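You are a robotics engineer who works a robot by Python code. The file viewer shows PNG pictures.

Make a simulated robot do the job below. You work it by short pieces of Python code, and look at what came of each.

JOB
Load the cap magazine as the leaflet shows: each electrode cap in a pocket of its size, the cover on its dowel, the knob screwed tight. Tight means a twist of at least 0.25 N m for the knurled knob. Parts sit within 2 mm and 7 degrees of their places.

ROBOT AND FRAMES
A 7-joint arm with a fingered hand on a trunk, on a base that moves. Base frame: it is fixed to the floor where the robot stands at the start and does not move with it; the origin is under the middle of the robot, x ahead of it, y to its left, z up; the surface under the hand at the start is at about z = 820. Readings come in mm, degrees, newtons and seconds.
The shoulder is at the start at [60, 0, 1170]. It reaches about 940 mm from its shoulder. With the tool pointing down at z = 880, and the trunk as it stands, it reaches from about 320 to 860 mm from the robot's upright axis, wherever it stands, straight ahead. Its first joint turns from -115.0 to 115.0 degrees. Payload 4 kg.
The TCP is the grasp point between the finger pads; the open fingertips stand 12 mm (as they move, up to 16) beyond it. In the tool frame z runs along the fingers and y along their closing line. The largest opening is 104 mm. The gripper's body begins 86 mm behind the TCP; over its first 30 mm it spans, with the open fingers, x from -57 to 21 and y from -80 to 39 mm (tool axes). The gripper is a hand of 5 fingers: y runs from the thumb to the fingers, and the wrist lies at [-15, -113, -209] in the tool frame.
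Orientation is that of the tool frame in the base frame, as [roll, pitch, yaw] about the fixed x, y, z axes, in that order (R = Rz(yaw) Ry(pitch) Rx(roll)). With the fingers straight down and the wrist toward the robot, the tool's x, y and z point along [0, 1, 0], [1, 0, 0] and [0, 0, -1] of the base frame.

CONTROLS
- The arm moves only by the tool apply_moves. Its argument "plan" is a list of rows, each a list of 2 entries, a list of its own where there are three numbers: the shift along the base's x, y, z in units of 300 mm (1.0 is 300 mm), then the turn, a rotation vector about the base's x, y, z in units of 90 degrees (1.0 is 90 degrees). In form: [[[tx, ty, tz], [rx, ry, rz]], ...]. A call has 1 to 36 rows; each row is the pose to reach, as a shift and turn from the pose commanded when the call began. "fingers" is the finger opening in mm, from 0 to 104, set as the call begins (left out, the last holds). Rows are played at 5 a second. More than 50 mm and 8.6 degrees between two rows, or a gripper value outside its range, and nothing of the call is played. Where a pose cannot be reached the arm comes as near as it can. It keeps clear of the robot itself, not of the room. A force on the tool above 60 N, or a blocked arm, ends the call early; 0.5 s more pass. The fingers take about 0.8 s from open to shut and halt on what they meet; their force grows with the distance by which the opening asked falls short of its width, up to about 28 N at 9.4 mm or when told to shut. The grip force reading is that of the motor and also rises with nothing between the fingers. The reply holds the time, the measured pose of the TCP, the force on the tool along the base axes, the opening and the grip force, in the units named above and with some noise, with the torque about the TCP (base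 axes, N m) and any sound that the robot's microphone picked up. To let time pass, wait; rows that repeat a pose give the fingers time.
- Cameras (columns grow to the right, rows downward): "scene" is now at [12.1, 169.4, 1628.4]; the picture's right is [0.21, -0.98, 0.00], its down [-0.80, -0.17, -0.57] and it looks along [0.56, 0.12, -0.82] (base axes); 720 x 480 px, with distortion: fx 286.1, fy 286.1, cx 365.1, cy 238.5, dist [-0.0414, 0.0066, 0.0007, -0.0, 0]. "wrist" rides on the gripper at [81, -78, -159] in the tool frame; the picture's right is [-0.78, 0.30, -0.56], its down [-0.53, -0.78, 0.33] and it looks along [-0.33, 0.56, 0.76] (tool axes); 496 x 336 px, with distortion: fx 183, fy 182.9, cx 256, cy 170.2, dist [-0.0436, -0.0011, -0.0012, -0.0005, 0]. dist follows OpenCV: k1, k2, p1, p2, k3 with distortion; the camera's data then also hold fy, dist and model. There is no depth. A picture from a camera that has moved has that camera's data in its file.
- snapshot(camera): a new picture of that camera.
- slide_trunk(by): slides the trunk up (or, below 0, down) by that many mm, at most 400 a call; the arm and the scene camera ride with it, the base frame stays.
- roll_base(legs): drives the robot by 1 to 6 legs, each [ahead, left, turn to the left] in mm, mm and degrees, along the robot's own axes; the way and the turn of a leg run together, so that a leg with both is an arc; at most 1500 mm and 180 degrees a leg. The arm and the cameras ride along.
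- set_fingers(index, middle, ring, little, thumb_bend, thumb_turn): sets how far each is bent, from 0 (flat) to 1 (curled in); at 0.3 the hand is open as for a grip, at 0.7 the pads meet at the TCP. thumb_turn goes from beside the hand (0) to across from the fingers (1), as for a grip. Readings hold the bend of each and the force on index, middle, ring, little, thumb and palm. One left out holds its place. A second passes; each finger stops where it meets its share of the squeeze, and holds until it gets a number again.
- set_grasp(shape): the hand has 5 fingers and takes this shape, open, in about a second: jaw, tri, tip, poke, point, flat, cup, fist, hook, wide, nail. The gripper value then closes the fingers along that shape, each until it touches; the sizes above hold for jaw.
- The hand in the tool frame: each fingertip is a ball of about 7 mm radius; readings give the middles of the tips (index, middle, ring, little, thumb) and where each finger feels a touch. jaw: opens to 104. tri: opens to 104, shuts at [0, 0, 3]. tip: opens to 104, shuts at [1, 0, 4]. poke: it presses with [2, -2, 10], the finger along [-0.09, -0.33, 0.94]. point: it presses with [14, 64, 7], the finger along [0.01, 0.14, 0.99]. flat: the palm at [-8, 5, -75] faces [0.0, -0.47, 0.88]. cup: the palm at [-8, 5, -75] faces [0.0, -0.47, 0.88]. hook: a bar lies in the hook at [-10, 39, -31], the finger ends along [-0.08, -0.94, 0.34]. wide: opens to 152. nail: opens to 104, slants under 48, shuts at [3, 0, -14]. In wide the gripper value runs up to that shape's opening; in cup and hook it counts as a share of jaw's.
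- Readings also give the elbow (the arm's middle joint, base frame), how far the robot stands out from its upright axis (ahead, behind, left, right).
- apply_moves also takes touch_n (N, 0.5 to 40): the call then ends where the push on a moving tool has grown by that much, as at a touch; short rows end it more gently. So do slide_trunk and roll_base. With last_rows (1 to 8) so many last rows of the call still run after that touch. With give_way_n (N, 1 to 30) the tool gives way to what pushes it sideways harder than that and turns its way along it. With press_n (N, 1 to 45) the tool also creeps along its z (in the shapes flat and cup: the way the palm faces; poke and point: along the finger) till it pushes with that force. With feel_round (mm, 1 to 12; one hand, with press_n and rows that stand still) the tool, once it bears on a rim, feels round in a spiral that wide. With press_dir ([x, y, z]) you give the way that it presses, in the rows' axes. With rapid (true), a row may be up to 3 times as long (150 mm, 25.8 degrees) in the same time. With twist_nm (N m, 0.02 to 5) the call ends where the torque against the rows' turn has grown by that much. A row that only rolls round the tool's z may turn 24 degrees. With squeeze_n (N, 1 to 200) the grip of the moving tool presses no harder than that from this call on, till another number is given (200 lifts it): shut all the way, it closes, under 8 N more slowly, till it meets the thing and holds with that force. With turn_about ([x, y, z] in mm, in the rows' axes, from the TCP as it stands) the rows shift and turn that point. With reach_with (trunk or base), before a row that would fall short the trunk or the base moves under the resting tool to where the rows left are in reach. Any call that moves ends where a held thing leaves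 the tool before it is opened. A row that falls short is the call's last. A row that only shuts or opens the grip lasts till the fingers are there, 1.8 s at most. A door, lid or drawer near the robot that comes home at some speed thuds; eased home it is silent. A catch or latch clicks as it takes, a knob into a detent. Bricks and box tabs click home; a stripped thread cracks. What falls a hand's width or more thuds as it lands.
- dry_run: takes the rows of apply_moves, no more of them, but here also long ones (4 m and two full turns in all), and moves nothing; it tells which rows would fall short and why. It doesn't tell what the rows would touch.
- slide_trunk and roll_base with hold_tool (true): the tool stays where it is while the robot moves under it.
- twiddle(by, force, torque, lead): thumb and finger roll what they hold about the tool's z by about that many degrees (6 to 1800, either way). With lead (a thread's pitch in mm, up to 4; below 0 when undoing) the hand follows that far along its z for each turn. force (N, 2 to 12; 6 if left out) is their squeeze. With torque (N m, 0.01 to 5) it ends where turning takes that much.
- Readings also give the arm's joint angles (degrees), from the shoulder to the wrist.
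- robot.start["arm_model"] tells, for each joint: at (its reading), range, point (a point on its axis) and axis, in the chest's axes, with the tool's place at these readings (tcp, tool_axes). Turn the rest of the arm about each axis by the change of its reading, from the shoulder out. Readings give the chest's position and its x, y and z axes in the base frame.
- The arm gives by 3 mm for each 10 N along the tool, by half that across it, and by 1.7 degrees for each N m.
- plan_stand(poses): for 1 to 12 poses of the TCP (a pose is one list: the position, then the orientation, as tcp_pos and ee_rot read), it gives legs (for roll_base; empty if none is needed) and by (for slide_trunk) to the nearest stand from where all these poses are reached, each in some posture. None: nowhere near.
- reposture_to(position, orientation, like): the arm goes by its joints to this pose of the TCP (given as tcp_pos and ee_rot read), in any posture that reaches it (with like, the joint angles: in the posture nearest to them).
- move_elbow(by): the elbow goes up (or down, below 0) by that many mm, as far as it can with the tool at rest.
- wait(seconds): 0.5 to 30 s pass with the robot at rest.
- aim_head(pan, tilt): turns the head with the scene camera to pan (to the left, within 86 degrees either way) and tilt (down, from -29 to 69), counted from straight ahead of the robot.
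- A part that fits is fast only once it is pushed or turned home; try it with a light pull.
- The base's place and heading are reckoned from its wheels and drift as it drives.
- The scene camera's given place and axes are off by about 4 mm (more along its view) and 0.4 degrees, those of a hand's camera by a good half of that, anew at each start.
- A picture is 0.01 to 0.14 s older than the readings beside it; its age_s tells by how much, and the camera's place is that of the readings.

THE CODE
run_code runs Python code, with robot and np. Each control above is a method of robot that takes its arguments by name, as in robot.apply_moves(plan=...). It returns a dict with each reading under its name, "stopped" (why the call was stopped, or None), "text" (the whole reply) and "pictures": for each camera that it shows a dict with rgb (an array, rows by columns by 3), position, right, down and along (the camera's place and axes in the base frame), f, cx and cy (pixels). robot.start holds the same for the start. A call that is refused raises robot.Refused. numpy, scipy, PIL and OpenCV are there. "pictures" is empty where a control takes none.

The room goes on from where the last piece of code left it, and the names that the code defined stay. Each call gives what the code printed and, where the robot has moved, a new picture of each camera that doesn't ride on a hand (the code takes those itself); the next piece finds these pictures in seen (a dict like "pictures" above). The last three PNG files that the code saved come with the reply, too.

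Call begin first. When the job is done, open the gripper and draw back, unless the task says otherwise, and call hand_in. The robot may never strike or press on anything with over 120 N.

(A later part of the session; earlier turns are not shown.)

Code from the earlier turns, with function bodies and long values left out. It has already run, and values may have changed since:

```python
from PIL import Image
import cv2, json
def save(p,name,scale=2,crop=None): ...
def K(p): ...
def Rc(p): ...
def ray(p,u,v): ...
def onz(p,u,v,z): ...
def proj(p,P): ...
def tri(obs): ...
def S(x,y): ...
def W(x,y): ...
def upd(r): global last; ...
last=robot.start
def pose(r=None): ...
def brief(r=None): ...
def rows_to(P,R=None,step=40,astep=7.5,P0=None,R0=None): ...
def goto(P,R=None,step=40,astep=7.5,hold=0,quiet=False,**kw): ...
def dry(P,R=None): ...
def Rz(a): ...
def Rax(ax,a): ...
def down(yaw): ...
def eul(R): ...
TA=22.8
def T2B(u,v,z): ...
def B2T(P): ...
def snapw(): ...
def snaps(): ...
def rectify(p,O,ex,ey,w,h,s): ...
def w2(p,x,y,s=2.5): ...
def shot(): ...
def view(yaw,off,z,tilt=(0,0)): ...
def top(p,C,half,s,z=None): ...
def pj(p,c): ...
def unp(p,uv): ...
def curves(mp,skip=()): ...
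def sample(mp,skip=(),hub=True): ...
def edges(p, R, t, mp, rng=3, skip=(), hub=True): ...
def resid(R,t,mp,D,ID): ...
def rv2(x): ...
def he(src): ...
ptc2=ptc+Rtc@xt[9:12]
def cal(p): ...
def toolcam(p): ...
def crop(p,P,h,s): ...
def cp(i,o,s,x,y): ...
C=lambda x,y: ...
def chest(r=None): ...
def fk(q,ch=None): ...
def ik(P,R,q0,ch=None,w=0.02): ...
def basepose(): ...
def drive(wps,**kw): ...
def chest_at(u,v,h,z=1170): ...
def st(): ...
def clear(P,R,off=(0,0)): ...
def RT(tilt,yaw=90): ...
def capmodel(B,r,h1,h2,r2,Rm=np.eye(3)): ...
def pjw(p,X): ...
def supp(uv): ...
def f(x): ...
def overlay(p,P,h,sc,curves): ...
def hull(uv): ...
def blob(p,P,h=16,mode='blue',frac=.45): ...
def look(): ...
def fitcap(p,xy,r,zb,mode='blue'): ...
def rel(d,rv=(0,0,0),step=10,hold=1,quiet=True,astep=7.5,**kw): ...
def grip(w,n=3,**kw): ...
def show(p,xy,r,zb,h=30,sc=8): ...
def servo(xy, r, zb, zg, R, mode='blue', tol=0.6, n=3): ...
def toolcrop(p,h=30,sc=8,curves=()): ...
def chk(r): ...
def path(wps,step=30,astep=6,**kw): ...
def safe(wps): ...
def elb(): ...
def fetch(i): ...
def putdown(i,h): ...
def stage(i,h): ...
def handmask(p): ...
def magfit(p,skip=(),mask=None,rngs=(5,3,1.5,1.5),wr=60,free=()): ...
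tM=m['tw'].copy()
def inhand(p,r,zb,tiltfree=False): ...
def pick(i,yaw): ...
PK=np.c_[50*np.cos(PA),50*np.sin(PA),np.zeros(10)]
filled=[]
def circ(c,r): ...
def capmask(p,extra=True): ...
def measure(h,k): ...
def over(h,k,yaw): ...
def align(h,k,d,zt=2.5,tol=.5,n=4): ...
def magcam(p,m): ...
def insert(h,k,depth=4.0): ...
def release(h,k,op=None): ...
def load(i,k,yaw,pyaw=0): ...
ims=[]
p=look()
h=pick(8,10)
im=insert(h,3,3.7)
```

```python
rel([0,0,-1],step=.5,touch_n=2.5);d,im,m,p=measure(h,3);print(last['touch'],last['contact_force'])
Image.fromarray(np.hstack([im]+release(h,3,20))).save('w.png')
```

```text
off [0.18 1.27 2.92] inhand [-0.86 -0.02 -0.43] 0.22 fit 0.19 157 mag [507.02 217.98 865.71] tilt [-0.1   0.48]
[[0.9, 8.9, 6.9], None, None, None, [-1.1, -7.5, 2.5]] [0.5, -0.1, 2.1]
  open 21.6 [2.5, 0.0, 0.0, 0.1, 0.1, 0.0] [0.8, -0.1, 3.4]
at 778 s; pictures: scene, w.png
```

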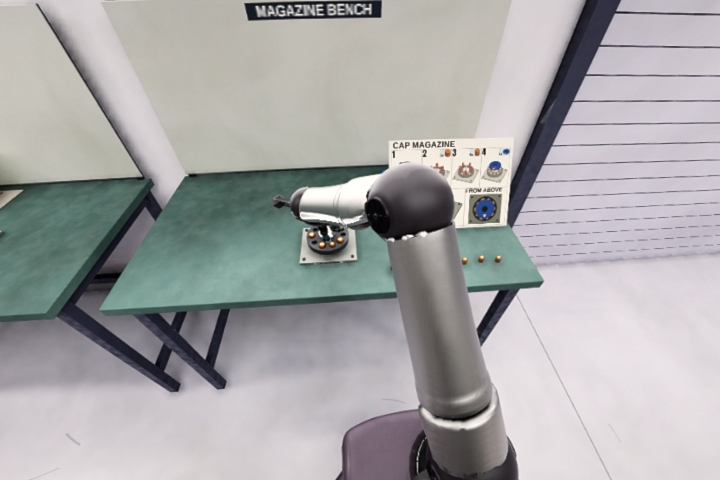

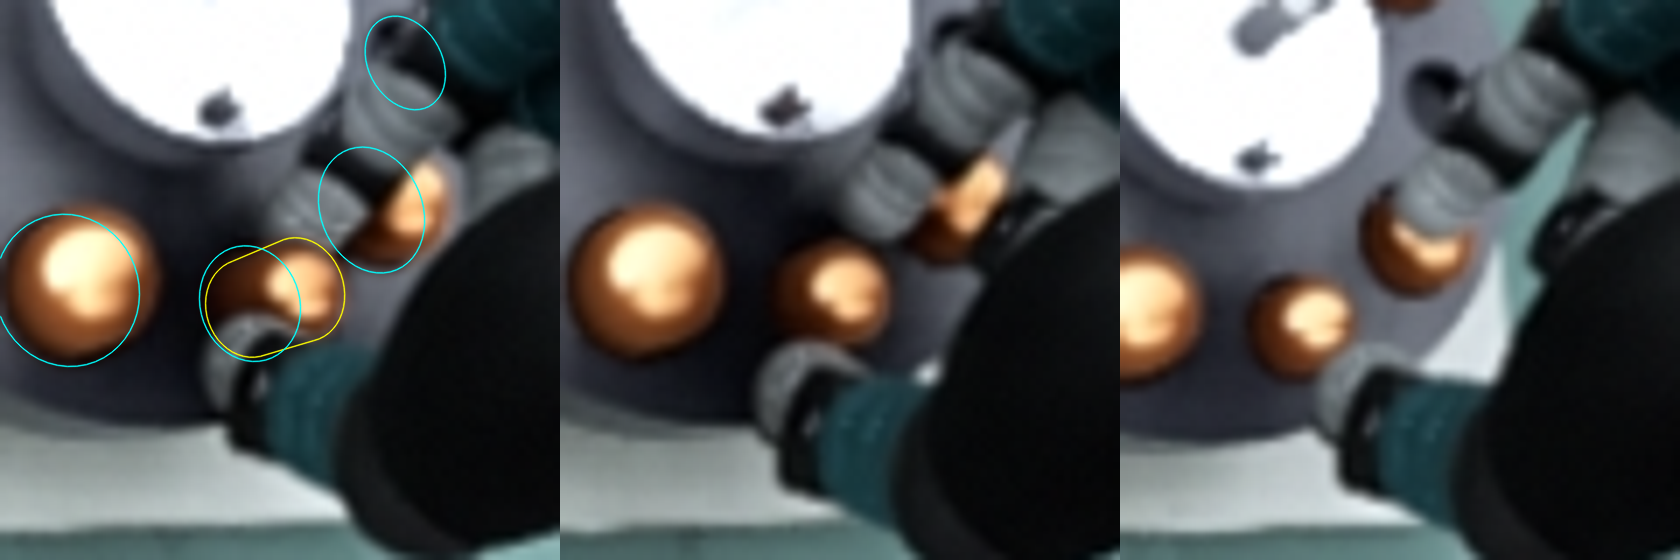

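```python
def load(i,k,yaw,pyaw=0):
    h=pick(i,pyaw);over(h,k,yaw);im=insert(h,k,max(2.9,h['zb']-14.7));print(last['touch'],last['contact_force'])
    op=2*h['r']+max(3.5,2*abs(h['x'][1]+.6)+2)
    return cv2.resize(np.hstack([im]+release(h,k,op)),None,fx=.7,fy=.7,interpolation=cv2.INTER_AREA)
def insert(h,k,depth=4.0):
    d,im,m,p=measure(h,k);assert np.linalg.norm(d[:2])<5 and m['err']<.4
    for att in range(3):
        d=align(h,k,d,tol=.6)
        r=rel([0,0,d[2]-depth],step=.7,touch_n=2.5,hold=1)
        d,im,m,p=measure(h,k)
        if not r['stopped'] and d[2]<depth-.9:
            r=rel([0,0,d[2]-depth],step=.7,touch_n=2.5,hold=1);d,im,m,p=measure(h,k)
        if d[2]>2.0 and np.linalg.norm(d[:2])<1.9: return im
        print('  not in',r['stopped'],r.get('touch'))
        if r['stopped'] and any(t is not None for t in r['touch'][1:4]): break
        rel([0,0,d[2]+3],step=2);d,im,m,p=measure(h,k)
    Image.fromarray(im).save('fail.png');raise RuntimeError('not inserted')
ims=[]
for a in[(4,1,-12,0),(2,5,48,0)]:
    ims.append(load(*a));Image.fromarray(np.vstack(ims)).save('w.png')
```

```text
TCP(t) [ 402.18 -152.36  864.4 ] q [51.6, 40.0, 37.3, 102.2, -34.9, 11.5, 4.8] elbow [  24.16 -175.04 1306.9 ] chestz 1038.0
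  servo [-0.56  0.83 -4.47] fit 0.09 cap moved [ 0.44 -1.15] rv [-0.19 -0.01 -0.04]
  servo [-0.46 -0.75 -0.76] fit 0.11 cap moved [ 0.48 -1.38] rv [-0.21 -0.06  0.03]
  at grip [-0.15  0.87  0.13] 0.13
  grip 9.6 [[1.5, 6.0, 3.6], None, None, None, [-0.2, -9.7, 2.5]]
  zb 18.18 inhand [ 0.35 -2.52 -0.27  0.  ] 0.12 tilt (array([ 0.55, -2.66, -0.2 , -1.74]), np.float64(0.05443760058414662)) before [-0.2   0.34 18.63]
TCP(t) [479.05 258.35 891.1 ] q [-17.2, 46.8, 17.8, 75.8, -58.1, 42.5, 78.3] elbow [ 125.7    79.17 1278.4 ] chestz 1038.8
  off [ 0.91  0.17 -4.98] inhand [-0.29 -2.73  0.12] 0.1 fit 0.14 98 mag [507.27 217.72 866.43] tilt [ 0.45 -0.27]
  off [ 0.01  0.39 -2.12] inhand [-0.27 -2.61  0.03] 0.18 fit 0.13 98 mag [507.84 218.3  866.41] tilt [ 0.53 -0.15]
  off [-0.84  0.61  3.14] inhand [-0.41 -1.43 -0.59] 0.18 fit 0.13 97 mag [507.73 217.87 865.99] tilt [ 0.47 -0.19]
[[0.3, 6.2, 4.4], None, None, None, [-0.6, -10.0, 3.8]] [0.6, 0.1, -0.2]
  open 24.9 [0.2, 0.0, 1.2, 0.0, 0.1, 0.1] [-1.2, 0.2, 0.7]
TCP(t) [ 400.97 -208.15  861.3 ] q [61.3, 45.6, 43.8, 97.7, -36.3, 15.5, -2.6] elbow [   5.28 -220.47 1283.6 ] chestz 1038.0
  servo [-1.48  0.47 -1.35] fit 0.12 cap moved [ 0.55 -0.42] rv [-0.21  0.21  0.19]
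  servo [ 0.28 -0.2   0.3 ] fit 0.11 cap moved [0.55 0.3 ] rv [-0.22  0.2   0.14]
  at grip [-0.47  0.08  0.79] 0.12
  grip 10.5 [[-0.4, 7.1, 3.8], None, None, None, [-0.8, -9.4, 3.2]]
  zb 18.82 inhand [-0.39 -1.58 -0.27  0.  ] 0.13 tilt (array([-0.37, -1.67, -0.24, -0.33]), np.float64(0.1224116499102427)) before [-0.52 -0.49 19.29]
TCP(t) [507.79 168.81 889.6 ] q [23.7, 62.3, 59.2, 71.9, -40.2, 37.7, -20.0] elbow [ 167.9  -119.28 1201.9 ] chestz 1038.3
  off [ 0.32  0.58 -4.68] inhand [-0.52 -1.81 -0.22] 0.19 fit 0.15 120 mag [507.52 218.   865.9 ] tilt [-0.15 -0.04]
  off [ 0.33  0.66 -2.59] inhand [-0.57 -1.8  -0.18] 0.15 fit 0.16 119 mag [508.04 218.21 866.23] tilt [-0.19 -0.12]
  off [ 0.22 -0.83 -2.62] inhand [-0.61 -1.85 -0.19] 0.11 fit 0.16 119 mag [507.95 218.33 866.11] tilt [-0.25 -0.03]
  off [ 0.36 -0.01 -2.65] inhand [-0.56 -1.85 -0.07] 0.15 fit 0.16 119 mag [507.65 218.67 865.83] tilt [-0.23 -0.06]
t 839.4 stop stopped in row 5: the force on the tool changed by as much as was asked; the commanded pose now lies on the row's line, as far along as the tool got pos [402.4, 354.2, 885.7] rot [-179.9, -0.1, 160.9] F [0.1, 0.2, -1.1] T [-0.01, 0.0, 0.01] w 10.4 gf 6.0 ff [5.2, 0.0, 0.0, 0.0, 5.2, 0.0]
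  off [ 0.05  0.21 -1.26] inhand [-0.45 -2.08 -0.04] 0.15 fit 0.14 117 mag [507.47 218.19 865.62] tilt [-0.29 -0.12]
  not in stopped in row 5: the force on the tool changed by as much as was asked; the commanded pose now lies on the row's line, as far along as the tool got [[-0.5, 6.8, 3.7], None, None, None, [-1.7, -9.3, 3.3]]
  off [-0.04  0.58 -2.45] inhand [-0.5  -1.79 -0.21] 0.11 fit 0.18 118 mag [507.45 217.83 865.16] tilt [-0.23 -0.11]
t 842.8 stop stopped in row 6: the force on the tool changed by as much as was asked; the commanded pose now lies on the row's line, as far along as the tool got pos [403.8, 355.8, 886.2] rot [-179.9, -0.1, 160.9] F [-0.4, -0.2, -0.6] T [-0.01, 0.02, -0.04] w 10.4 gf 5.2 ff [5.1, 0.0, 0.0, 0.1, 5.2, 0.0]
  off [ 0.06  0.3  -1.3 ] inhand [-0.41 -2.27 -0.01] 0.18 fit 0.19 118 mag [507.84 219.32 865.18] tilt [-0.2  -0.12]
  not in stopped in row 6: the force on the tool changed by as much as was asked; the commanded pose now lies on the row's line, as far along as the tool got [[0.1, 6.5, 4.0], None, None, None, [-1.4, -8.7, 2.9]]
  off [-0.75  1.12 -3.05] inhand [-0.57 -2.15 -0.08] 0.15 fit 0.14 120 mag [507.23 218.03 865.33] tilt [-0.26 -0.08]
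  off [-0.18 -0.25 -2.34] inhand [-0.65 -1.99 -0.11] 0.13 fit 0.13 118 mag [507.17 217.48 865.43] tilt [-0.26 -0.05]
  off [-1.05 -0.33  4.17] inhand [-1.17 -0.66 -0.7 ] 0.19 fit 0.19 117 mag [507.24 218.37 866.09] tilt [-0.19 -0.19]
[[-0.2, 7.2, 3.8], None, None, None, [-0.9, -8.5, 3.3]] [0.0, -0.8, 0.2]
  open 20.2 [0.0, 0.0, 0.0, 0.0, 0.0, 0.0] [0.0, -0.9, -0.2]
at 854 s; pictures: scene, w.png
```

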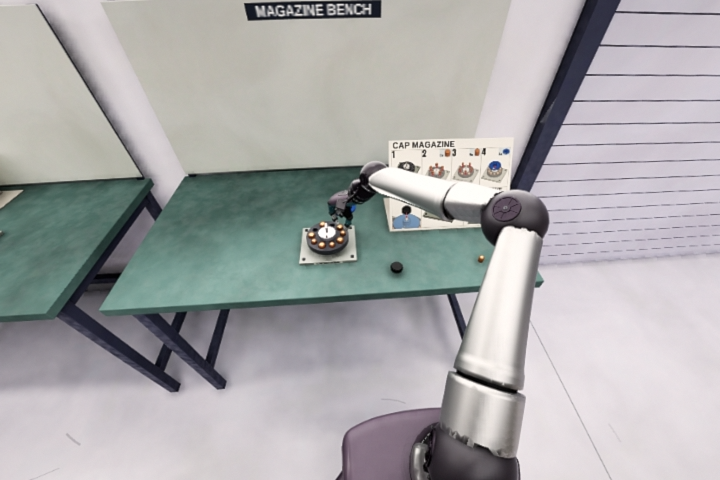

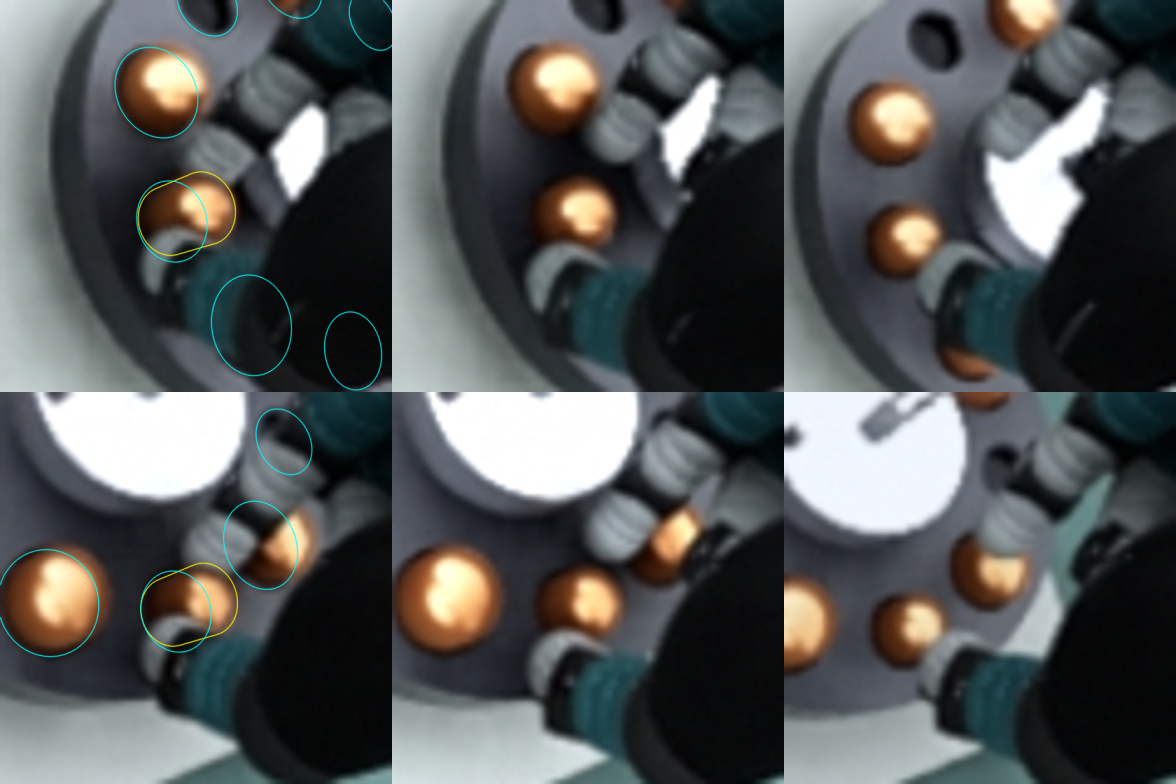

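```python
def load(i,k,yaw,pyaw=0):
    h=pick(i,pyaw);h['zb']+=1.0;over(h,k,yaw);im=insert(h,k,max(3.5,h['zb']-14.8));print(last['touch'],last['contact_force'])
    op=2*h['r']+max(3.5,2*abs(h['x'][1]+.6)+2)
    return cv2.resize(np.hstack([im]+release(h,k,op)),None,fx=.7,fy=.7,interpolation=cv2.INTER_AREA)
ims=[]
for a in[(7,7,25,-5),(1,9,11,-10)]:
    ims.append(load(*a));Image.fromarray(np.vstack(ims)).save('w.png')
path([(pose()[0]+[0,0,35],pose()[1]),(tM+T2B(0,-60,85),down(TA))],step=20)
p=look();save(p,'w1.png',2.5)
```

```text
TCP(t) [ 402.96 -265.61  864.2 ] q [64.6, 48.6, 43.9, 91.9, -35.4, 18.6, -4.9] elbow [  -1.54 -237.46 1269.5 ] chestz 1039.5
  servo [ 0.9   2.59 -3.81] fit 0.15 cap moved [1.19 0.94] rv [-0.12  0.27  0.09]
  servo [-0.33  0.15  0.12] fit 0.09 cap moved [0.81 1.03] rv [-0.    0.23 -0.07]
  at grip [-0.59 -0.06 -0.61] 0.21
  grip 11.3 [[-0.9, 5.1, 4.3], None, None, None, [1.7, -8.6, 3.2]]
  zb 17.4 inhand [ 0.26 -1.83 -0.29  0.  ] 0.11 tilt (array([ 0.15, -1.87, -0.37,  0.84]), np.float64(0.1270129217310852)) before [-0.59 -0.6  17.89]
TCP(t) [558.78 204.44 888.5 ] q [7.0, 58.6, 40.6, 63.1, -44.1, 33.5, 12.3] elbow [ 182.57  -30.97 1218.7 ] chestz 1038.2
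  off [-1.53  0.76 -3.93] inhand [-0.11 -1.8   0.05] 0.1 fit 0.11 141 mag [507.53 218.4  866.  ] tilt [-0.12  0.16]
  off [-0.45 -0.27 -2.94] inhand [-0.01 -1.81  0.07] 0.13 fit 0.11 139 mag [507.71 218.63 865.76] tilt [-0.1   0.16]
  off [-1.62 -0.6   3.94] inhand [-0.77  0.14 -0.83] 0.12 fit 0.11 133 mag [507.9  218.15 866.91] tilt [-0.05  0.13]
[[0.6, 7.9, 4.3], None, None, None, [1.9, -8.3, 2.9]] [1.1, -0.2, 0.7]
  open 18.4 [0.4, 0.1, 0.0, 0.0, 0.1, 0.1] [-0.9, -0.8, 0.4]
TCP(t) [ 399.97 -317.61  862.5 ] q [66.6, 51.0, 42.9, 86.9, -35.0, 20.6, -5.3] elbow [  -5.85 -246.93 1260.1 ] chestz 1038.6
  servo [ 0.34  0.04 -1.74] fit 0.14 cap moved [ 0.24 -0.98] rv [-0.03  0.08  0.07]
  servo [-0.72  0.42  0.12] fit 0.14 cap moved [-1.36 -0.54] rv [0.03 0.03 0.09]
  at grip [-0.15  1.65  0.21] 0.12
  at grip [ 0.96  0.03 -0.77] 0.12
  at grip [-0.85  0.72  0.28] 0.14
  grip 13.5 [[0.3, 9.7, 4.2], None, None, None, [0.2, -6.0, 3.2]]
  zb 18.28 inhand [-1.01  1.5  -0.32  0.  ] 0.13 tilt (array([-0.74,  1.24, -0.2 , -2.3 ]), np.float64(0.09600877314146733)) before [-0.85  0.2  18.78]
TCP(t) [533.91 259.58 888.6 ] q [-6.4, 53.9, 28.5, 66.3, -51.9, 34.1, 42.9] elbow [ 163.18   36.19 1244.3 ] chestz 1038.9
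  off [ 0.75  1.03 -4.05] inhand [-1.45  1.46 -0.04] 0.13 fit 0.12 83 mag [507.44 218.39 865.52] tilt [0.11 0.32]
  off [-0.01  0.38 -2.98] inhand [-1.42  1.37 -0.01] 0.11 fit 0.08 81 mag [507.55 218.02 866.65] tilt [0.15 0.26]
  off [-0.89  0.96  4.4 ] inhand [-1.83  1.97 -0.32] 0.23 fit 0.1 80 mag [507.35 218.2  866.34] tilt [0.12 0.3 ]
[[-0.2, 9.0, 2.8], None, None, None, [-0.7, -5.7, 3.1]] [1.3, 0.9, -0.9]
  open 20.9 [0.0, 0.0, 0.0, 0.0, 0.9, 0.0] [0.8, 0.1, 1.1]
at 929 s; pictures: scene, w.png, w1.png
```

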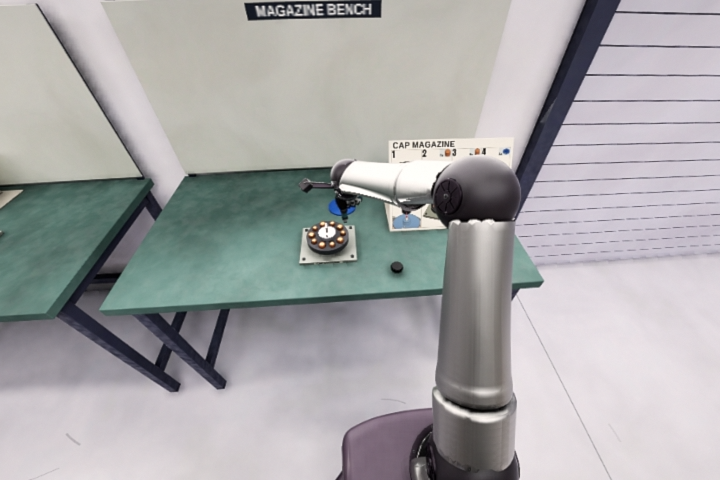

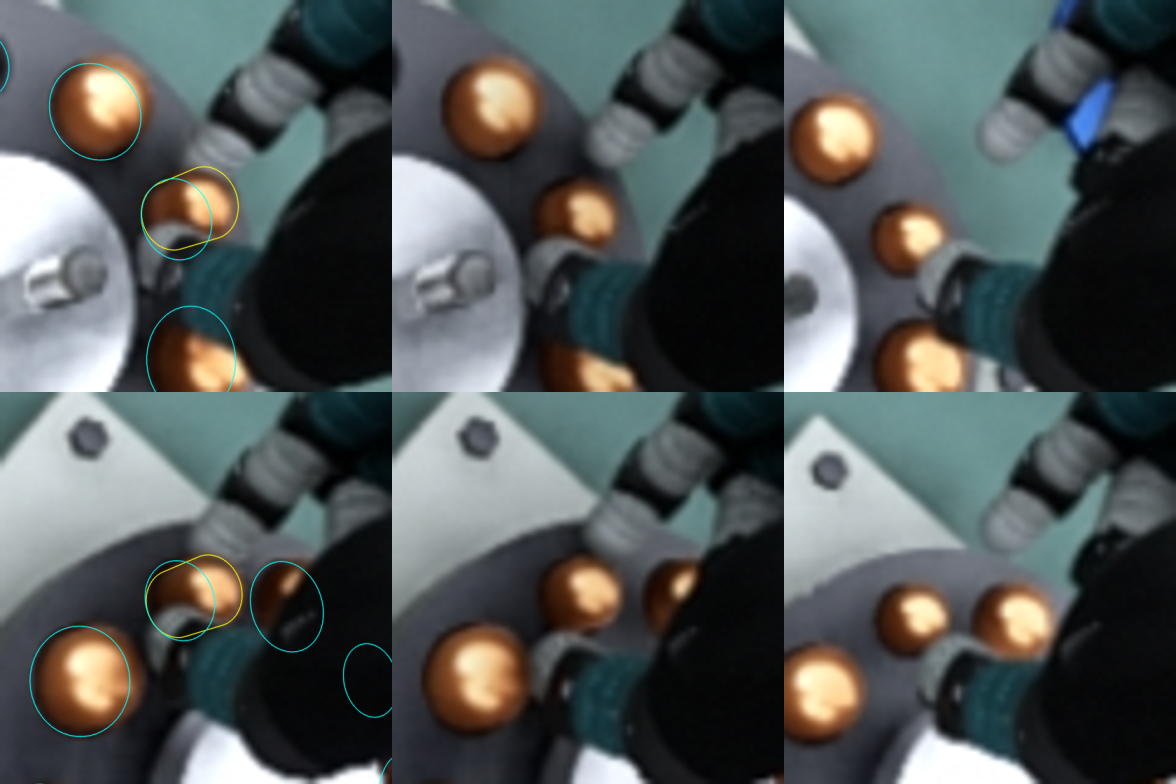

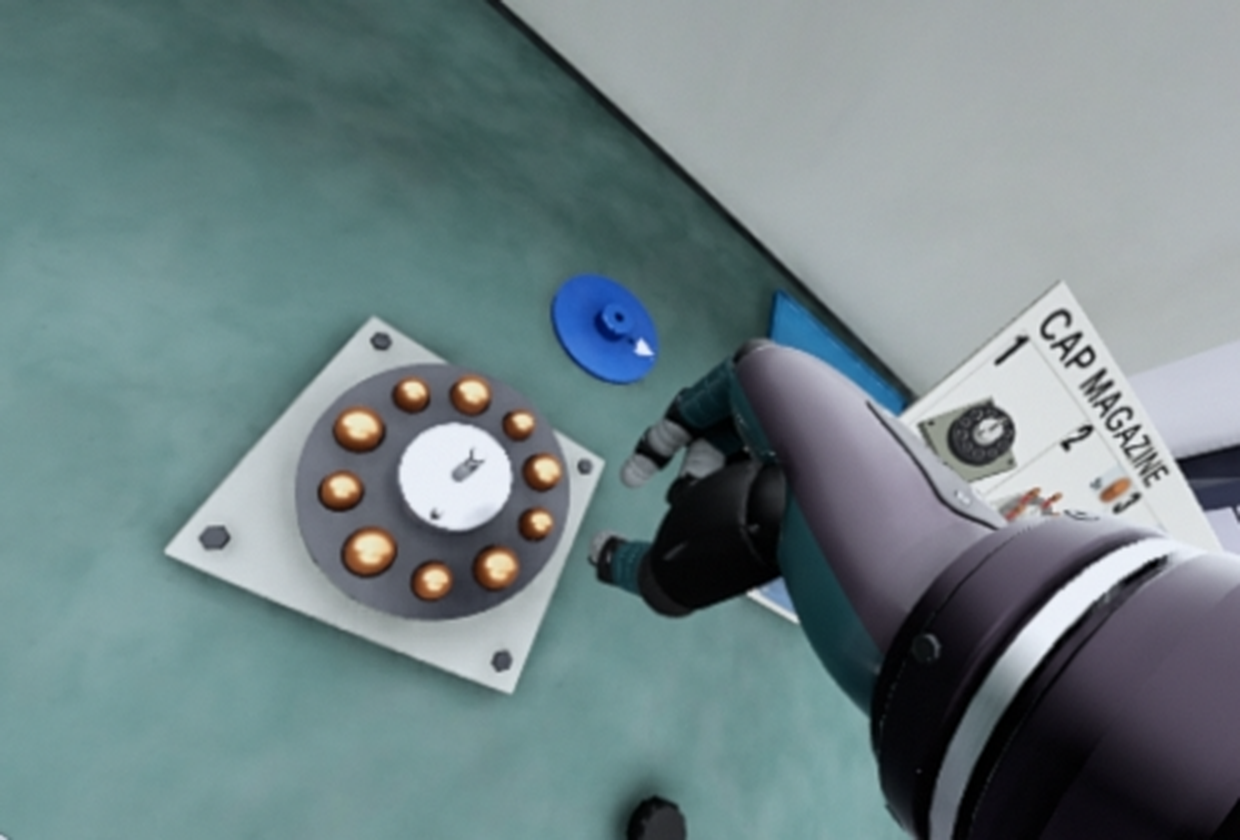

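```python
def lowR(yaw,tilt): return down(TA+yaw)@Rax([0,1,0],tilt)
print(np.allclose(lowR(90,30),RT(30)),np.allclose(lowR(90,-30),RT(30)))
sg=1 if np.allclose(lowR(90,30),RT(30)) else -1
low=[]
for yaw,tilt,off in[(60,62,(-15,25,105)),(15,55,(10,25,105))]:
    R=lowR(yaw,sg*tilt);P=tM+T2B(*off);print(B2T(P+R@ptc2));r=dry(P,R)
```

```text
False True
[296.24 266.63 977.01]
every row is in reach
fingertips at the last pose, as now bent (base frame): [[366.0, 433.0, 968.0], [322.0, 417.0, 1000.0], [323.0, 414.0, 1018.0], [322.0, 413.0, 1031.0], [361.0, 397.0, 968.0]]
[395.44 396.62 999.07]
every row is in reach
fingertips at the last pose, as now bent (base frame): [[400.0, 434.0, 967.0], [360.0, 450.0, 1005.0], [359.0, 445.0, 1022.0], [359.0, 444.0, 1035.0], [370.0, 412.0, 968.0]]
at 929 s; pictures: scene
```

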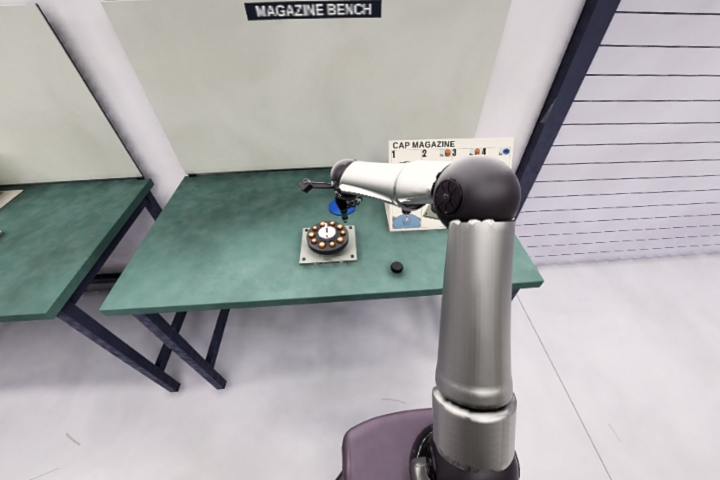

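```python
def sideview(q,C,half=80,s=8,z0=-25,z1=65):
    d=np.array(C,float)-q['position'];d/=np.linalg.norm(d);ex=np.cross(d,[0,0,1]);ex/=np.linalg.norm(ex);ey=np.cross(d,ex)
    O=np.array(C,float)-half*ex-z1*ey
    return rectify(q,O,ex,ey,2*half,z1-z0,s),(lambda X:(lambda Y:np.c_[(Y-O)@ex,(Y-O)@ey]*s)(q['position']+(X-q['position'])*(((O-q['position'])@d)/((X-q['position'])@d))[:,None])),(lambda x,y:O+ex*x/s+ey*y/s)
ims=[]
path([(tM+T2B(0,-30,110),down(TA))])
for yaw,tilt,off in[(60,62,(35,35,100)),(15,55,(45,-15,100))]:
    R=lowR(yaw,sg*tilt);P=tM+T2B(*off);path([(P,R)]);st()
    p=look();m=magfit(p,skip=tuple(filled),mask=capmask(p),rngs=(2,1.5,1.5));print(m['err'],m['n'],B2T(m['tw']));q=magcam(p,m);low.append(q)
    im,fw,bw=sideview(q,[0,0,0],z0=-45,z1=55);ims.append(im)
Image.fromarray(np.vstack(ims)).save('w.png')
```

```text
TCP(t) [543.28 254.78 966.4 ] q [-20.1, 43.0, 11.2, 85.9, -129.4, 26.6, 60.2] elbow [ 105.73   89.2  1294.4 ] chestz 1038.8
0.09570493621259857 68 [507.71 218.1  865.75]
TCP(t) [553.23 204.38 963.  ] q [-27.2, 56.2, 9.5, 56.8, -78.4, 61.9, 34.8] elbow [ 140.02  134.66 1233.6 ] chestz 1038.8
0.1347239885553151 82 [507.86 218.37 865.72]
at 936 s; pictures: scene, w.png
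```

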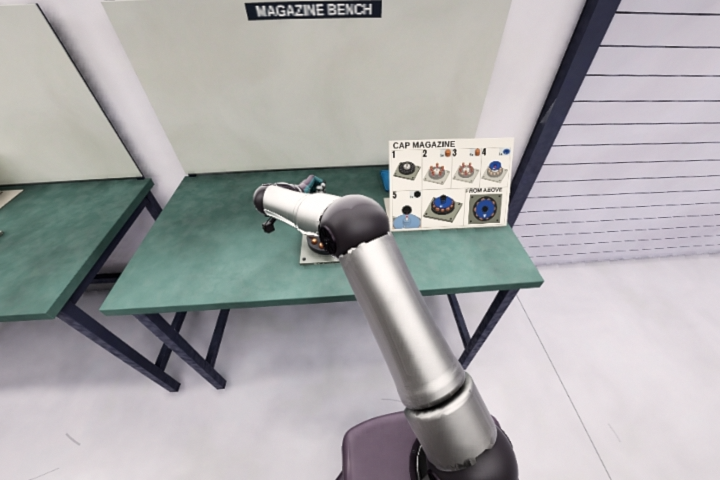

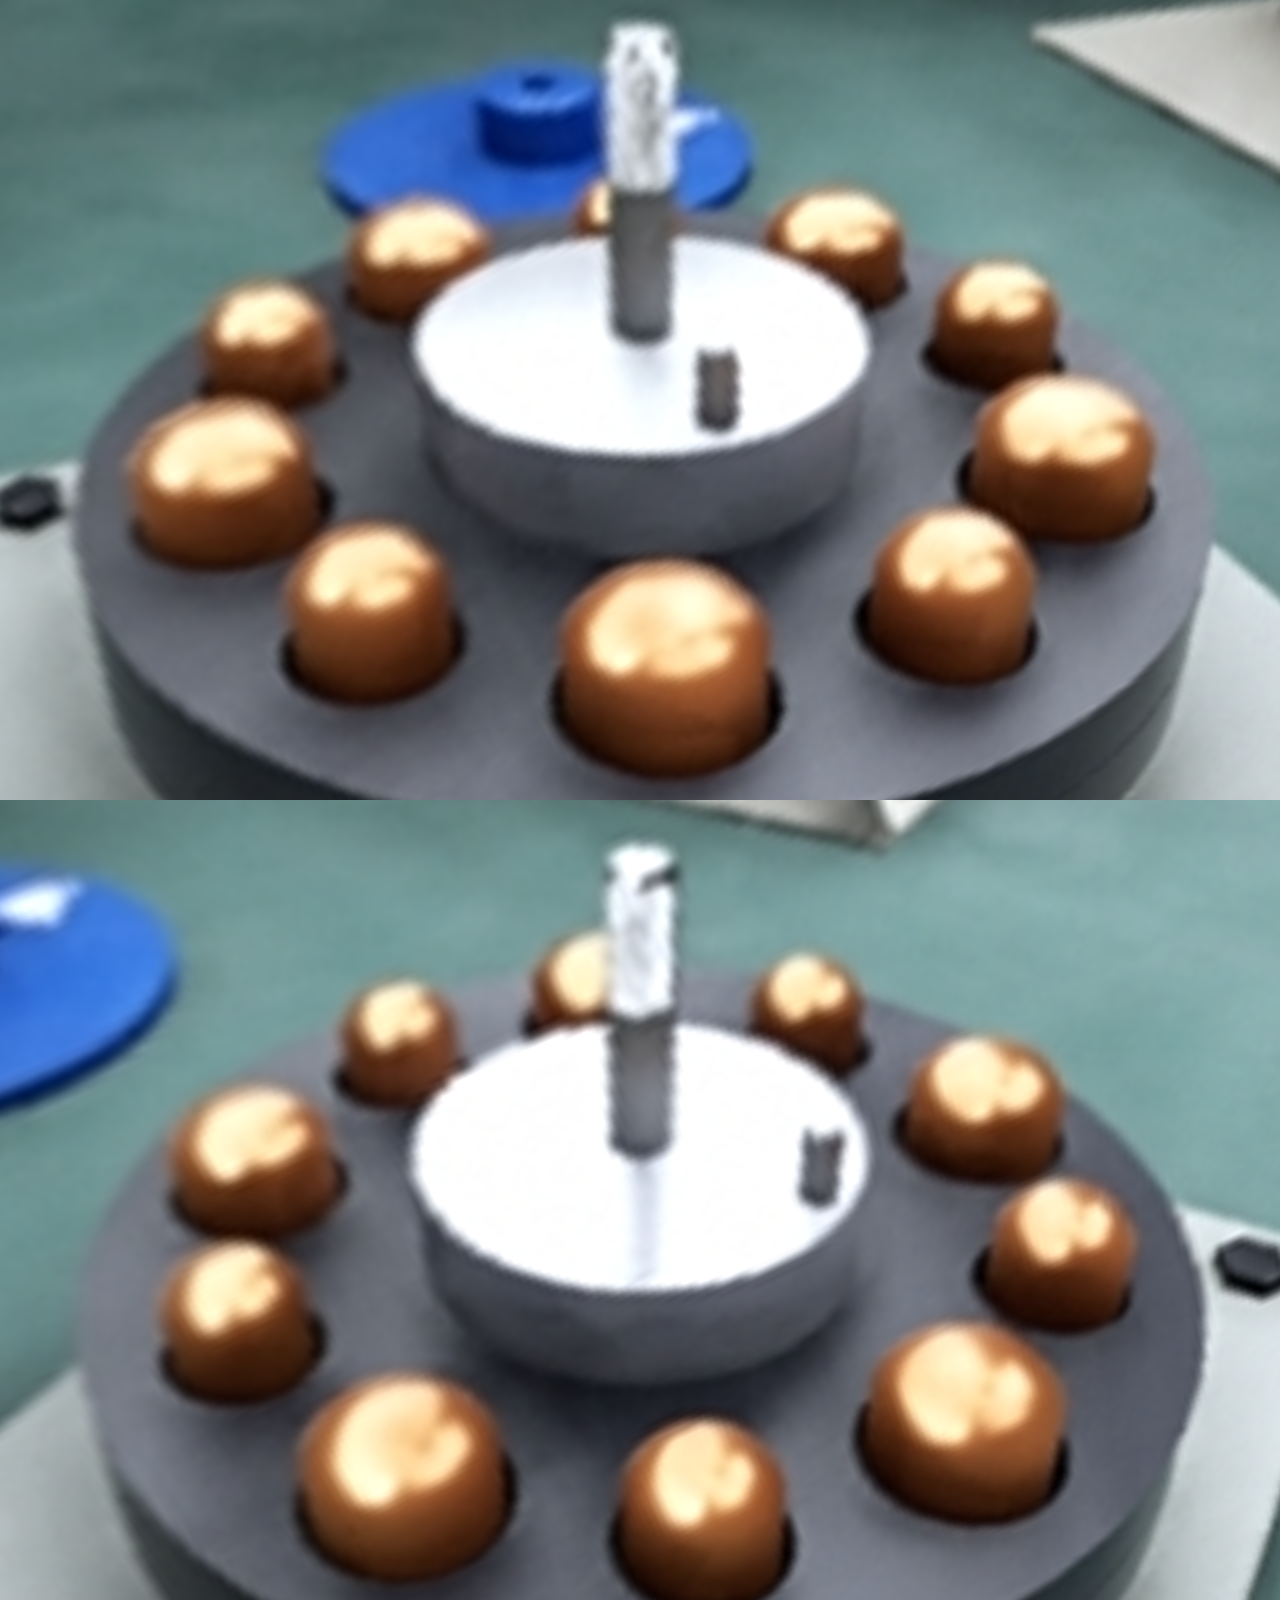

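```python
SV=[sideview(q,[0,0,0],z0=-45,z1=55) for q in low]
def sv(j,x,y): return (low[j],*proj(low[j],SV[j][2](x,y))[0])
for n,a,b in[('studtop',(643,37),(643,60)),('studbase',(640,326),(640,338)),('thread0',(642,178),(642,203)),('dowbase',(718,419),(819,392)),('dowtop',(718,345),(824,325))]:
    print(n,*tri([sv(0,*a),sv(1,*b)]))
ims=[]
for j in(0,1):
    im=SV[j][0].copy()
    for k in range(10):
        r=10 if k%2==0 else 8
        X=np.vstack([circ(PK[k],r),circ(PK[k]+[0,0,7.5],r),circ(PK[k]+[0,0,10.5],r*.75),circ(PK[k]+[0,0,13],2)])
        cv2.polylines(im,[hull(SV[j][1](X)).astype('i4')],True,(0,255,255),1)
    ims.append(im)
Image.fromarray(np.vstack(ims)).save('w.png')
CVc=np.array([698.95,175.86,0])+(B2T(tM)-[505.4,222.5,0])*[1,1,0];print(CVc)
path([(tM+T2B(30,-20,110),down(TA))])
cvv=[]
for yaw,off,z in[(0,(60,-50),890),(0,(40,10),890),(20,(70,-20),930)]:
    R=down(TA+yaw);P=T2B(*CVc)-R@np.array([*off,0]);P[2]=z;print(B2T(P));dry(P,R)
```

```text
studtop [-0.22 -0.26 51.56] [array([-0., -0.]), array([0., 0.])]
studbase [-0.06  0.1  16.03] [array([-0.1, -0.1]), array([0.2, 0.1])]
thread0 [-0.3   0.04 34.89] [array([-0.3, -0.3]), array([0.5, 0.2])]
dowbase [-23.09  -0.24  16.3 ] [array([-0.1, -0.1]), array([0.1, 0. ])]
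dowtop [-23.07  -0.03  25.6 ] [array([-0., -0.]), array([0., 0.])]
[701.03 172.13   0.  ]
[751.03 112.13 890.  ]
would fall short: row 5, 6, 7 (row 5: joint 4 at its end (1 is at the shoulder); short by 11.0 mm and 0.0 degrees; no clear posture reaches the last pose from here; it does with the base 200.0 mm ahead and 0.0 to the left; with reach_with the robot looks for a place from which the rows are in reach)
fingertips at the last pose, as now bent (base frame): [[667.0, 401.0, 886.0], [650.0, 384.0, 938.0], [654.0, 368.0, 945.0], [657.0, 358.0, 952.0], [633.0, 386.0, 887.0]]
[691.03 132.13 890.  ]
would fall short: row 5 (row 5: joint 4 at its end (1 is at the shoulder); short by 8.0 mm and 0.0 degrees; no clear posture reaches the last pose from here; it does with the base 100.0 mm ahead and 0.0 to the left; it does with the tool turned by [28.0, -11.0, 0.0] degrees about the base axes; with reach_with the robot looks for a place from which the rows are in reach)
fingertips at the last pose, as now bent (base frame): [[604.0, 396.0, 886.0], [587.0, 379.0, 938.0], [591.0, 363.0, 945.0], [594.0, 353.0, 952.0], [570.0, 382.0, 887.0]]
[743.76 113.19 930.  ]
would fall short: row 5, 6 (row 5: joint 4 at its end (1 is at the shoulder); short by 40.0 mm and 3.0 degrees; no clear posture reaches the last pose from here; it does with the base 200.0 mm ahead and 0.0 to the left; with reach_with the robot looks for a place from which the rows are in reach)
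fingertips at the last pose, as now bent (base frame): [[656.0, 404.0, 926.0], [646.0, 383.0, 978.0], [655.0, 369.0, 985.0], [662.0, 360.0, 992.0], [629.0, 379.0, 927.0]]
at 939 s; pictures: scene, w.png
```

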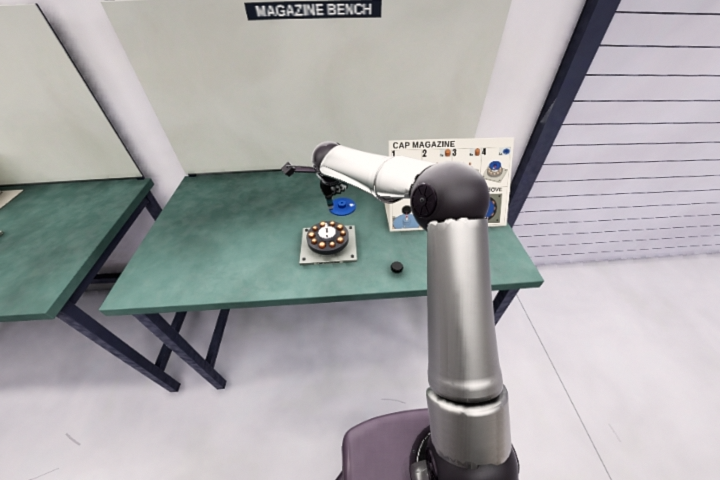

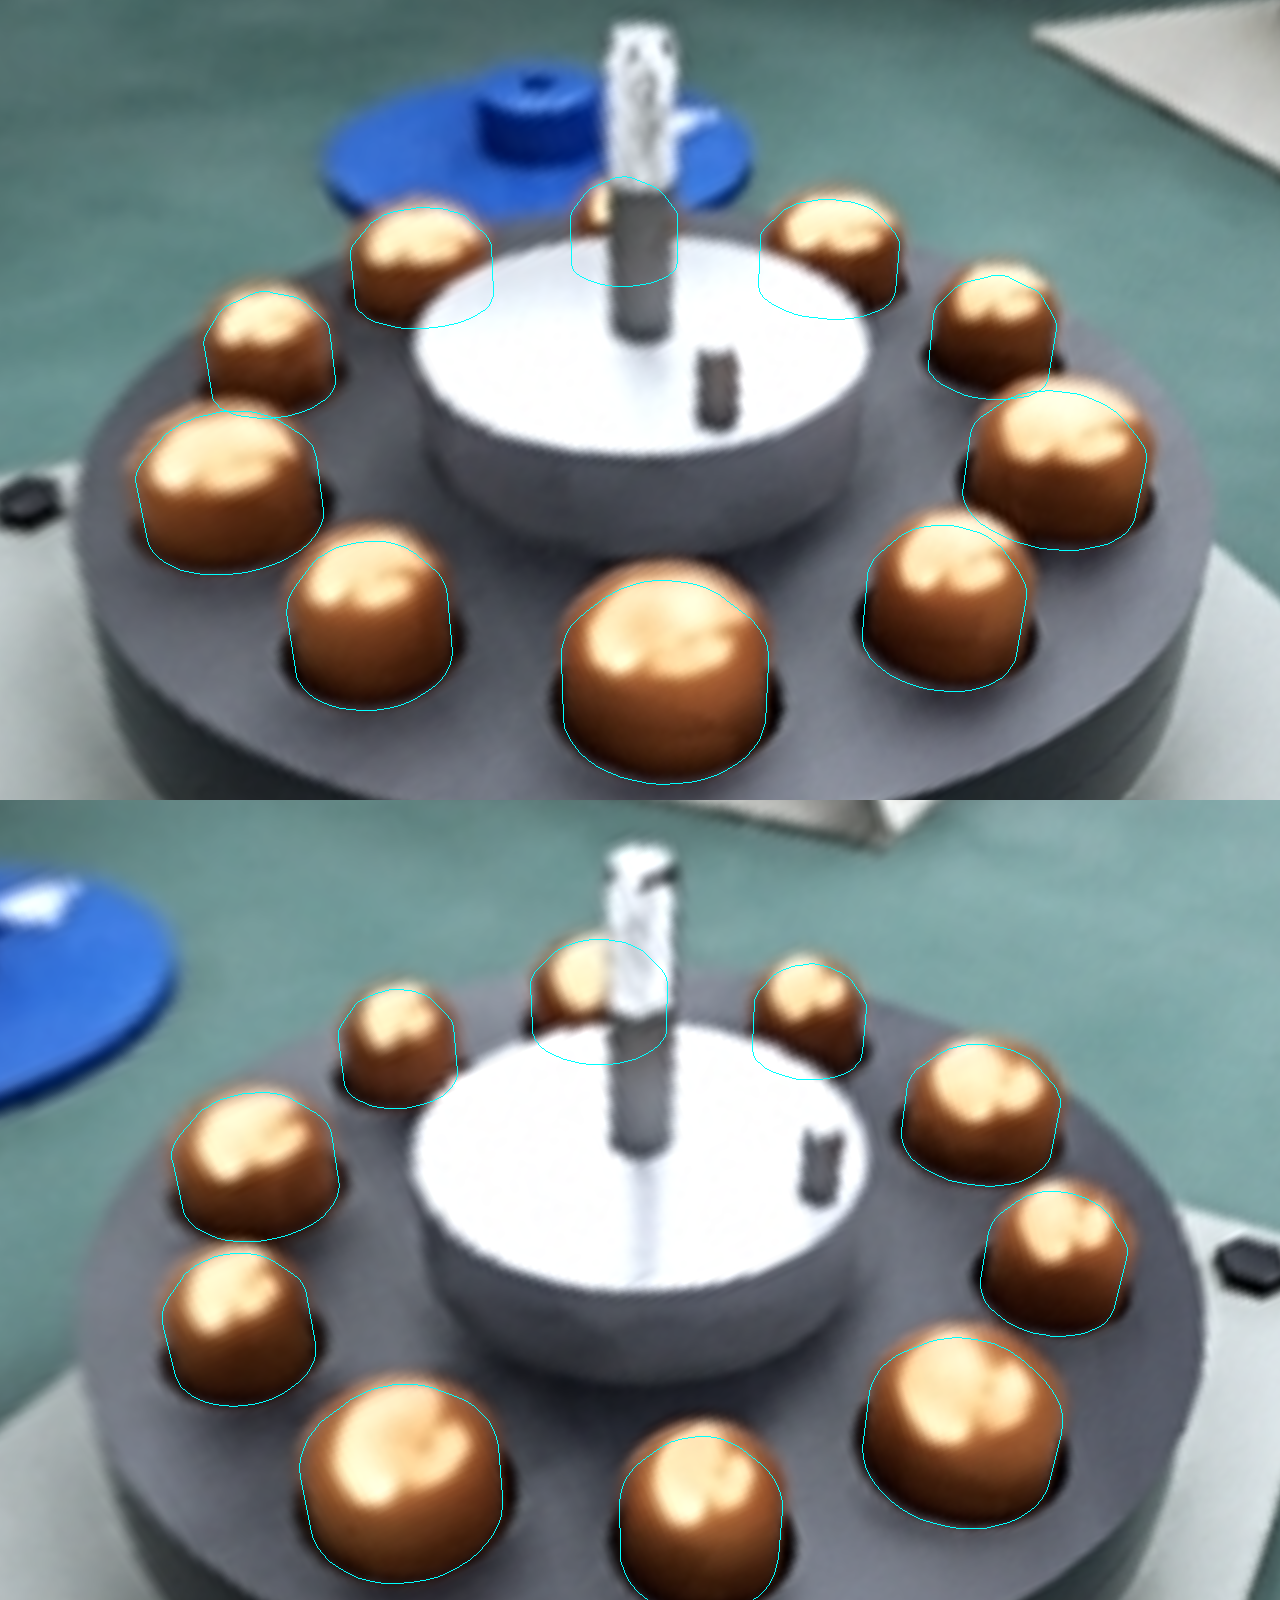

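```python
path([(tM+T2B(-80,-60,130),down(TA))])
drive([(-45,110)]);st()
cvv=[]
for yaw,off,z in[(0,(70,-30),950),(0,(60,-40),890),(-25,(40,10),890),(20,(45,0),890)]:
    R=down(TA+yaw);P=T2B(*CVc)-R@np.array([*off,0]);P[2]=z
    path(([(np.r_[pose()[0][:2],990],pose()[1])] if z>900 else [])+[(P,R)],step=25);st();cvv.append(look())
    if z>900: m=magfit(cvv[0],skip=tuple(filled),mask=capmask(cvv[0]));print(m['err'],m['n'],B2T(m['tw']))
Image.fromarray(np.vstack([np.hstack([top(cvv[i],T2B(*CVc),65,5,825) for i in r]) for r in((0,1),(2,3))])).save('w.png');save(cvv[1],'w1.png',2.5)
```

```text
None [-49.8 115.2   0.9] 942.5
TCP(t) [557.8  266.36 993.7 ] q [5.6, 26.0, 30.4, 92.8, -44.5, 35.5, 49.4] elbow [ 167.75   94.8  1352.  ] chestz 1038.2
TCP(t) [730.8  102.19 951.9 ] q [19.2, 54.3, 35.5, 56.6, -39.6, 40.7, 17.3] elbow [ 283.7   19.7 1243.2] chestz 1038.2
5.292244003164148e-12 0 [ 572.79  270.97 1151.34]
TCP(t) [739.98 111.13 887.7 ] q [16.7, 59.2, 31.7, 57.3, -41.4, 34.0, 20.0] elbow [ 299.65   26.67 1217.6 ] chestz 1038.2
TCP(t) [675.41 140.98 892.  ] q [0.4, 46.8, 10.4, 74.1, -47.4, 34.8, 64.1] elbow [ 268.28  111.01 1278.6 ] chestz 1037.7
TCP(t) [716.94 129.6  888.4 ] q [25.7, 62.2, 47.2, 60.4, -39.7, 36.1, -5.1] elbow [ 292.48  -16.97 1199.6 ] chestz 1038.3
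at 953 s; pictures: scene, w.png, w1.png
```

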